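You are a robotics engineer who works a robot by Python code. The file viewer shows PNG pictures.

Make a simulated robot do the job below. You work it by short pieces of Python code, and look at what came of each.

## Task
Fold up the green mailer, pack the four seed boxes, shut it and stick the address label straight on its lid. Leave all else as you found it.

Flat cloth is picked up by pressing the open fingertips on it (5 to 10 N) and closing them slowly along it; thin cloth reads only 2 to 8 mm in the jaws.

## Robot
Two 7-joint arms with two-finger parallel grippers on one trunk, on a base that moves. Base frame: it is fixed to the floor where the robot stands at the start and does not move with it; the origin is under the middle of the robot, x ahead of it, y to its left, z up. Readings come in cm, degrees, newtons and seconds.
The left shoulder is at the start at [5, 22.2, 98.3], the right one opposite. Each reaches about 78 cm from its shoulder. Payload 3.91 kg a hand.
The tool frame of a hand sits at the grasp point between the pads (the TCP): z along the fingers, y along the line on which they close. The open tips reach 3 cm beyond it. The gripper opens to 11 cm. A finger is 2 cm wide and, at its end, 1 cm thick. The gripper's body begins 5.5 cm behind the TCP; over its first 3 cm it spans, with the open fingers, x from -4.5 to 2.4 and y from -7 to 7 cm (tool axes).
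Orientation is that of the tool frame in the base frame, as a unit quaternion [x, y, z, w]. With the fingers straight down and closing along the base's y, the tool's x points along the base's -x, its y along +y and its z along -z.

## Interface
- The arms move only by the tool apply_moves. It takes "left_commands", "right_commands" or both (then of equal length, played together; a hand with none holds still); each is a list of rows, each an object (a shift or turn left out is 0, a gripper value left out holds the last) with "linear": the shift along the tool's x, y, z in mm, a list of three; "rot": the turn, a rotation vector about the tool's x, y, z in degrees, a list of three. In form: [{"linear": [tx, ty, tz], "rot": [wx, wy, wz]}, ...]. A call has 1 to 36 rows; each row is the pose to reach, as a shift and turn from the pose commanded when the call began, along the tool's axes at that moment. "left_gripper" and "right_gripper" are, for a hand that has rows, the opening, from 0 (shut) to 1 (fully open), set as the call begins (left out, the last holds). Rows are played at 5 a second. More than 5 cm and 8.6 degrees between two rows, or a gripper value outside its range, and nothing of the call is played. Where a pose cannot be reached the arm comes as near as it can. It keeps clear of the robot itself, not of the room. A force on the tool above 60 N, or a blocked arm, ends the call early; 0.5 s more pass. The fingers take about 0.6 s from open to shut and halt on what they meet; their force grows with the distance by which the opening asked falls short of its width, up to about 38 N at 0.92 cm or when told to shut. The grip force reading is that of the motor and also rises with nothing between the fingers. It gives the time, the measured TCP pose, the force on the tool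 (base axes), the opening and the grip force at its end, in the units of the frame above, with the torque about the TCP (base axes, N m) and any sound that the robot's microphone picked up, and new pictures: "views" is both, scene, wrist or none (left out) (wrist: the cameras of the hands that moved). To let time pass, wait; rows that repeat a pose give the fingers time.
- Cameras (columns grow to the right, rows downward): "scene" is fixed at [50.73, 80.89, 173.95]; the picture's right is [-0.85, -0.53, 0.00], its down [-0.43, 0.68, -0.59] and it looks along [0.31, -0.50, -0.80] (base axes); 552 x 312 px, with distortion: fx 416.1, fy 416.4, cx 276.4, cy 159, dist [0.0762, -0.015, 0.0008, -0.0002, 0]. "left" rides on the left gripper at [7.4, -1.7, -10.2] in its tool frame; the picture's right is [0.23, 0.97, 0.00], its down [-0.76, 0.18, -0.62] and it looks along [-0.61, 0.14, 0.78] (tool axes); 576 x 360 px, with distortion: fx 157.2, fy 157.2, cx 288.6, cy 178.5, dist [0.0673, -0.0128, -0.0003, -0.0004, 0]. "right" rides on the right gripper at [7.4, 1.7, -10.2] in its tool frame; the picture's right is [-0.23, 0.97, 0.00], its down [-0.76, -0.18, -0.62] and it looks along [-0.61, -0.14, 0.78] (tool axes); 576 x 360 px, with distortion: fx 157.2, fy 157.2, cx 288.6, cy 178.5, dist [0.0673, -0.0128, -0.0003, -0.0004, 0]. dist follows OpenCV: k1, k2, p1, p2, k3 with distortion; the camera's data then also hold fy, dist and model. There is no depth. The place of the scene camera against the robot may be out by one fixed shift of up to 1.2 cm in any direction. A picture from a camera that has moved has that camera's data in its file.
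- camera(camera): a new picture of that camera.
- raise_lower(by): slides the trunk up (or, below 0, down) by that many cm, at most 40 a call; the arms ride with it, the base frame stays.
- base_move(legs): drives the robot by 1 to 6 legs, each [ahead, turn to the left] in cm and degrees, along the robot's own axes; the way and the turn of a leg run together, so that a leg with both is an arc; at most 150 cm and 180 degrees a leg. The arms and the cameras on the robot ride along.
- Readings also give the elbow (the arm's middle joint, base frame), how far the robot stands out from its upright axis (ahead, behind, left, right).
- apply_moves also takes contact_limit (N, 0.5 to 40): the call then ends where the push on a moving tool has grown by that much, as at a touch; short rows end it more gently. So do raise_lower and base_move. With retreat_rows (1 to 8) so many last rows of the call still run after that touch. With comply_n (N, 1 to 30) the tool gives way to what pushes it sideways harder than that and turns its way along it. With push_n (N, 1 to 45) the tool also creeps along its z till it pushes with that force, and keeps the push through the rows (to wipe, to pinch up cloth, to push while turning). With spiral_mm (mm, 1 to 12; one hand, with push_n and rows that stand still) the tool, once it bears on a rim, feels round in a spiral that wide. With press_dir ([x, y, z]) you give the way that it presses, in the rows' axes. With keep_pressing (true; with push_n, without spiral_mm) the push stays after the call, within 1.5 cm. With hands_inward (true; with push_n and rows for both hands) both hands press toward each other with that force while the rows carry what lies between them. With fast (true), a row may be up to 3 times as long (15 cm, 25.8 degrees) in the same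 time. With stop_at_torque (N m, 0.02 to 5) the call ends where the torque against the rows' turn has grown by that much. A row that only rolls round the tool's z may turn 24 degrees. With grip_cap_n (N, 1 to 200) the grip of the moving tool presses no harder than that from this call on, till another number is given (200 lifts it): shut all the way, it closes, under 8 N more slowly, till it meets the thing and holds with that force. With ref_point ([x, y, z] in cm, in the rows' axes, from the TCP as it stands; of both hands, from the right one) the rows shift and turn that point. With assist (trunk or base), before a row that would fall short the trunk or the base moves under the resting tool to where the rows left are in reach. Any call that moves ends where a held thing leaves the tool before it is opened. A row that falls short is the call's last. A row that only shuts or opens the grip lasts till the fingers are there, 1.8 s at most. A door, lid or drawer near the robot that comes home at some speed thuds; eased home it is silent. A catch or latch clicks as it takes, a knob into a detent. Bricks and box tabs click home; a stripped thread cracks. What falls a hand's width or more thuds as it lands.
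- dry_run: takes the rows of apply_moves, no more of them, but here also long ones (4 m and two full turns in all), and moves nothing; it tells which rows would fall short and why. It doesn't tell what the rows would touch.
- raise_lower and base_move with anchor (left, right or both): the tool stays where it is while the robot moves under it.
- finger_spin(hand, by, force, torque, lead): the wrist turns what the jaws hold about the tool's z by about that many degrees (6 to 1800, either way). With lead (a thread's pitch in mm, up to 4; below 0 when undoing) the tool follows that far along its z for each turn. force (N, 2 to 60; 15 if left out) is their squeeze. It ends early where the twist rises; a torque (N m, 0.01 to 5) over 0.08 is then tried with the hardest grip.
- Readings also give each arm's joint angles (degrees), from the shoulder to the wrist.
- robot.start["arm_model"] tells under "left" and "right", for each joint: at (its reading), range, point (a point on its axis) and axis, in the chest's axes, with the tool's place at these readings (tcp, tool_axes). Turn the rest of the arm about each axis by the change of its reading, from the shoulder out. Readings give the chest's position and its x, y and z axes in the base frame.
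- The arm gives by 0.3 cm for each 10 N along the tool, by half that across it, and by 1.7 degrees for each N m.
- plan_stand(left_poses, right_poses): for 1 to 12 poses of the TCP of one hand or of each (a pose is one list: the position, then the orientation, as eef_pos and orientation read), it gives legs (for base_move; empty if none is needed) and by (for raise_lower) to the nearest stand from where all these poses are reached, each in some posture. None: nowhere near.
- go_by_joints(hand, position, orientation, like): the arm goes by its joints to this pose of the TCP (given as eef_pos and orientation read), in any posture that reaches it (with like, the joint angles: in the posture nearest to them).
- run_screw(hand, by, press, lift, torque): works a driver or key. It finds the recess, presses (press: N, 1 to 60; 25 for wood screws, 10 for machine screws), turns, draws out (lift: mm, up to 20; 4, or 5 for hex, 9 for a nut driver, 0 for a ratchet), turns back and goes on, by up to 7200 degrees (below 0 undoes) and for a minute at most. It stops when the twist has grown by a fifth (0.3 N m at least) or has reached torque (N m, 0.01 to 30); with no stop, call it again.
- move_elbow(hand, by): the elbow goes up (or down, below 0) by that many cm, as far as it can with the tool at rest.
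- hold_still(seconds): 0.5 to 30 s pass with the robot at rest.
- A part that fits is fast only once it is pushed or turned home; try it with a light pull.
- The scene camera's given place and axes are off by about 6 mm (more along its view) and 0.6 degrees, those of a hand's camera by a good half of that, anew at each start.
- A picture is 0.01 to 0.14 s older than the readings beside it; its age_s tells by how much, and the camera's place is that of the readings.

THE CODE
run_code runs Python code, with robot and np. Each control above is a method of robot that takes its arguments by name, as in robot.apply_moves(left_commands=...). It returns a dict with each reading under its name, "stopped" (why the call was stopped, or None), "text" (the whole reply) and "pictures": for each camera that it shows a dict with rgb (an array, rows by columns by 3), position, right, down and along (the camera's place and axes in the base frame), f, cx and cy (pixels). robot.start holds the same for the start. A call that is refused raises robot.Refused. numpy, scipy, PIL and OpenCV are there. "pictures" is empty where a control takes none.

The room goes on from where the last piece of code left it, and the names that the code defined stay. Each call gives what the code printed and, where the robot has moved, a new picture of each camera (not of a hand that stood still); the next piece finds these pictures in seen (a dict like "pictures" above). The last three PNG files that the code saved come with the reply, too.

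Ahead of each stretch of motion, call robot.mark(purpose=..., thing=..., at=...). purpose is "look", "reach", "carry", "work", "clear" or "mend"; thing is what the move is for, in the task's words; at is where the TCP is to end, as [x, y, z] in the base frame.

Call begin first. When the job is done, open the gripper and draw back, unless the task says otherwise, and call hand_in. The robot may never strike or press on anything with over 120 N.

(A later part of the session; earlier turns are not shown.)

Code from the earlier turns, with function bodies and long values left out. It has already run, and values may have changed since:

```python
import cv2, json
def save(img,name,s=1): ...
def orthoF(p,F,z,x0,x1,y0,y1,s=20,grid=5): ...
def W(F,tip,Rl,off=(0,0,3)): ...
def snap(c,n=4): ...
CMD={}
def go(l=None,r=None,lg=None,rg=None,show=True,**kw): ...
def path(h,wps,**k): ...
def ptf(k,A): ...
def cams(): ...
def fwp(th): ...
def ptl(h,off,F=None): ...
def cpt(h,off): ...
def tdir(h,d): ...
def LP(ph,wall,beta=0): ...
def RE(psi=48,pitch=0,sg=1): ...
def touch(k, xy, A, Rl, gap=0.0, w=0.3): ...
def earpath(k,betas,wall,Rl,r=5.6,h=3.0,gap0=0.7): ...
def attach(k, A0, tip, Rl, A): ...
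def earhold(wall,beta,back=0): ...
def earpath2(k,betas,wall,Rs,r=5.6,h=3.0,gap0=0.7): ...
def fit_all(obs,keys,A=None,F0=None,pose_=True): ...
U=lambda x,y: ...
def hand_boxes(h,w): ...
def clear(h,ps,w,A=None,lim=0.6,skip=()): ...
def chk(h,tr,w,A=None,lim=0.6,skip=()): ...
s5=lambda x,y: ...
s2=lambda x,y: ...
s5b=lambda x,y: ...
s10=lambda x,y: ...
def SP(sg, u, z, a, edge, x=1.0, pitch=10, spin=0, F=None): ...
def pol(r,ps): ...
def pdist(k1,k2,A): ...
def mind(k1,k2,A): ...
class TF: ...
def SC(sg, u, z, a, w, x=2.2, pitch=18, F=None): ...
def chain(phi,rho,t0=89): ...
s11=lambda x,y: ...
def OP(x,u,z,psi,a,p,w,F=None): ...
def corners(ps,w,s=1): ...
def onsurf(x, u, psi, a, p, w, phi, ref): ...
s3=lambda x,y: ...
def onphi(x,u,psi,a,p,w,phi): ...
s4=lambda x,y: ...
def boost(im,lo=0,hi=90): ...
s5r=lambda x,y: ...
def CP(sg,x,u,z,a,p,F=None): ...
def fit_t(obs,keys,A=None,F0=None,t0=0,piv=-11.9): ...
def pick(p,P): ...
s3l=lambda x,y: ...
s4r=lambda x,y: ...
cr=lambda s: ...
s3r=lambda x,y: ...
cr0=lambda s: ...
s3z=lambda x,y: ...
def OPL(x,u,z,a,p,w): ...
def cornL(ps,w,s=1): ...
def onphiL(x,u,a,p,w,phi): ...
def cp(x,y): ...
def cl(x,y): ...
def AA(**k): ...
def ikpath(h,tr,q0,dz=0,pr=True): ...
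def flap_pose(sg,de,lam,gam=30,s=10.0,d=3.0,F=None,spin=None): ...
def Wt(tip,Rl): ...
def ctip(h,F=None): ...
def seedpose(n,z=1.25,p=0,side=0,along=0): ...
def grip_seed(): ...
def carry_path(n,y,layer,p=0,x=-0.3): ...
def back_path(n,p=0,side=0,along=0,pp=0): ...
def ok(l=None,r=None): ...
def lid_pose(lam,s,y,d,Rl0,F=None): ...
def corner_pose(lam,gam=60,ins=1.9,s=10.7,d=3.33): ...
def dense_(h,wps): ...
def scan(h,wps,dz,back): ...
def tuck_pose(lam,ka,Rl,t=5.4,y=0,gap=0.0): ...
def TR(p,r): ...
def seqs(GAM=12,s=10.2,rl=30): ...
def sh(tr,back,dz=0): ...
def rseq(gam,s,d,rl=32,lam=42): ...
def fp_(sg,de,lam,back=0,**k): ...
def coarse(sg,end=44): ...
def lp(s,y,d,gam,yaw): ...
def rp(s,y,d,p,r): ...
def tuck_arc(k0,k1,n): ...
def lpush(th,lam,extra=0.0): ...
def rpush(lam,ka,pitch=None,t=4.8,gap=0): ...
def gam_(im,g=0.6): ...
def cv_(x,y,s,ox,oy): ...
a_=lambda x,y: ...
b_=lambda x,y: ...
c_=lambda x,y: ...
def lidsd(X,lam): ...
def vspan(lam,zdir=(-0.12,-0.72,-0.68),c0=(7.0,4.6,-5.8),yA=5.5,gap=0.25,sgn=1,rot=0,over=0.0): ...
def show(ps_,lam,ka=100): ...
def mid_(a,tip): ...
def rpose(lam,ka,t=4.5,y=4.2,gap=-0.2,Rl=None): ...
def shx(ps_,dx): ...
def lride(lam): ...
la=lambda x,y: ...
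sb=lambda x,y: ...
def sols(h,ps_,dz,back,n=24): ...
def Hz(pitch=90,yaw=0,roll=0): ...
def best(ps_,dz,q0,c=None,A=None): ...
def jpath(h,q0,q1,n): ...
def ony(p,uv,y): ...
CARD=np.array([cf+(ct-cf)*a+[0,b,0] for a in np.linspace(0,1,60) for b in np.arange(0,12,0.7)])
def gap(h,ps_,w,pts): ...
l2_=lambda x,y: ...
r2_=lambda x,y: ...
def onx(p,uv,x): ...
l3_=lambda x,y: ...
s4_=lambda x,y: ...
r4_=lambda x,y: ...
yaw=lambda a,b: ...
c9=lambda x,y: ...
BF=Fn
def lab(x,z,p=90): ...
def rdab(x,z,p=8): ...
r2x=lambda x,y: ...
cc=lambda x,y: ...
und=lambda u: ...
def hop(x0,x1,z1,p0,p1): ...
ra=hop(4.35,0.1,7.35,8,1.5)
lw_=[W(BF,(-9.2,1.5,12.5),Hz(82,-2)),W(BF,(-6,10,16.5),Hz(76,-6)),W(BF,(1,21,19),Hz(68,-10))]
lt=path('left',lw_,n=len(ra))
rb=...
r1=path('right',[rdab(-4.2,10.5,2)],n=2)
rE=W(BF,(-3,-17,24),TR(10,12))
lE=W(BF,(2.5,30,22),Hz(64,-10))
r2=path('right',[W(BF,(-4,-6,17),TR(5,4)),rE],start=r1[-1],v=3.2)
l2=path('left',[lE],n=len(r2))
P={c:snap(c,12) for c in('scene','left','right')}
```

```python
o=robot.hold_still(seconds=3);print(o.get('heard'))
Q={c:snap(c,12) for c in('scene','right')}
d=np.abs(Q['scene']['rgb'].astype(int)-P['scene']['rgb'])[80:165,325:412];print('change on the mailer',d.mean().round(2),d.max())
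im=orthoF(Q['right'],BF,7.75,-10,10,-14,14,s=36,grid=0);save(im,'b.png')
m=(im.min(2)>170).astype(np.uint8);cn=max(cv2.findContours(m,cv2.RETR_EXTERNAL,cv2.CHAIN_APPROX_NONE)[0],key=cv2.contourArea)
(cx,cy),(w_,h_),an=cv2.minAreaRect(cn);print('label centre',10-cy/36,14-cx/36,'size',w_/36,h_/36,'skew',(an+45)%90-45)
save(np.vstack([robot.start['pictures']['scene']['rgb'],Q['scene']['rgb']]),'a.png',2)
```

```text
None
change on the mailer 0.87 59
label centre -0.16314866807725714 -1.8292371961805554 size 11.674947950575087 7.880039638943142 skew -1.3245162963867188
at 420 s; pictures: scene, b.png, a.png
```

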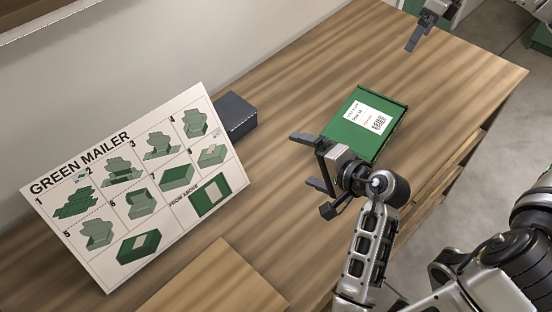

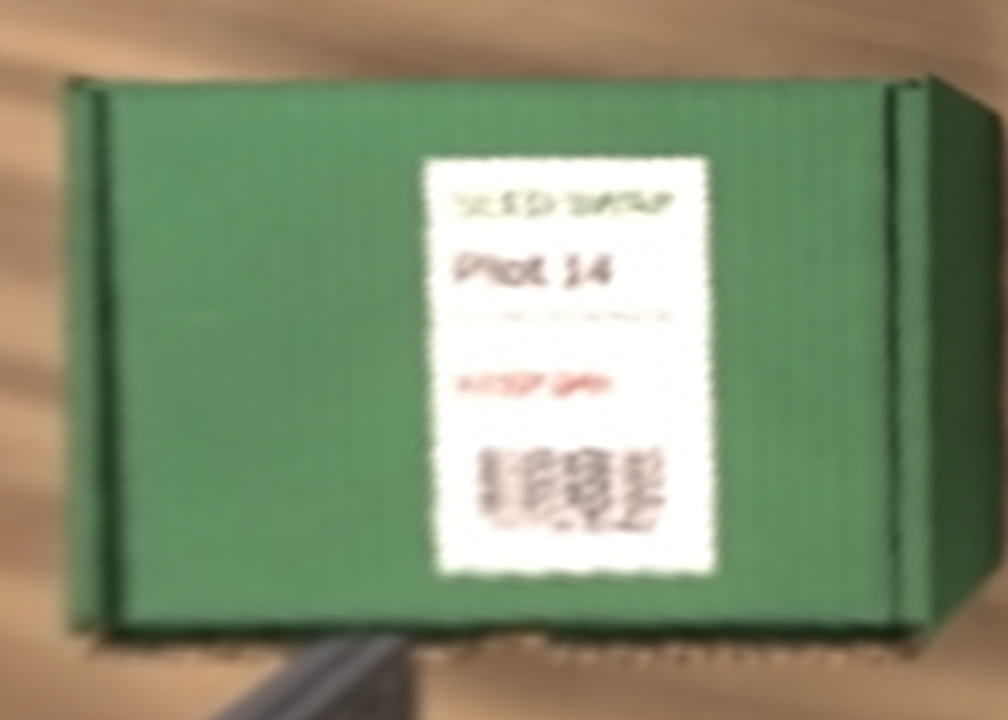

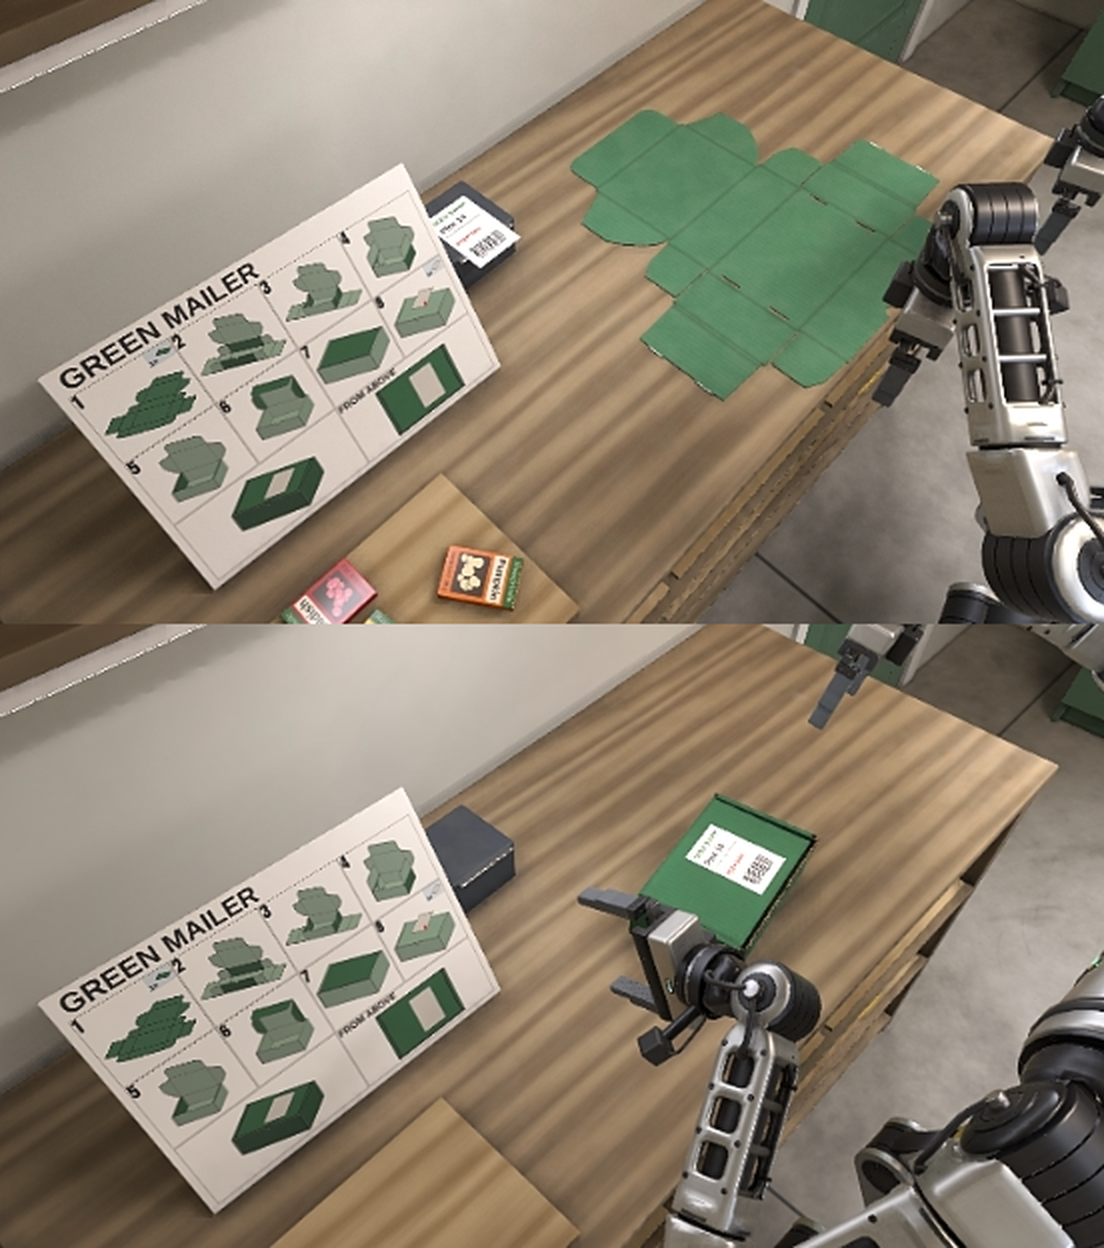

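```python
d=np.abs(Q['scene']['rgb'].astype(int)-P['scene']['rgb']).max(2)
save(np.hstack([Q['scene']['rgb'][70:200,290:430],np.stack([np.clip(d[70:200,290:430]*6,0,255).astype(np.uint8)]*3,2)]),'a.png',4)
print('lid and label only',d[84:140,345:412].max())
```

```text
lid and label only 3
at 420 s; pictures: a.png
```

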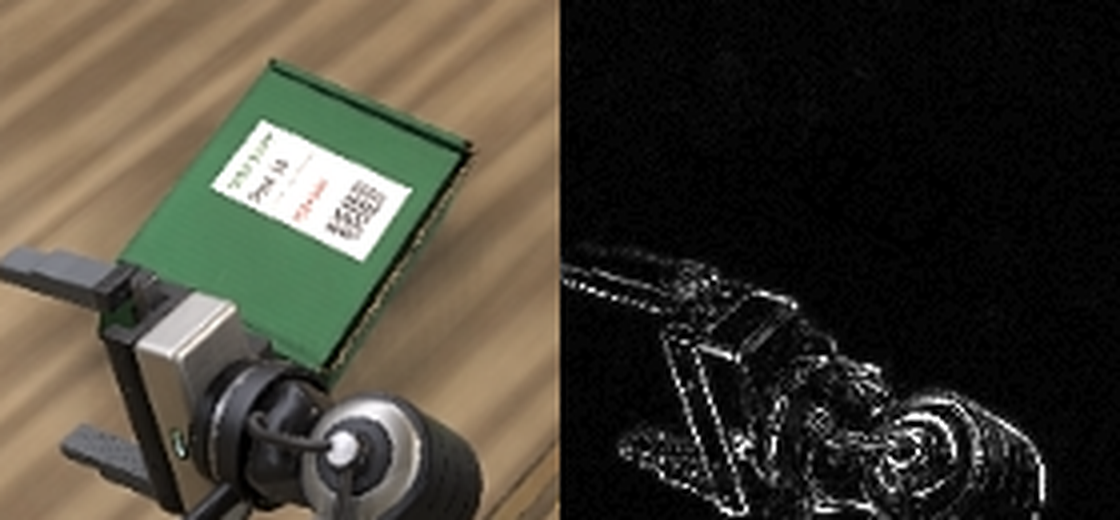

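Request:
hand_in()

```text
Handed in.
```

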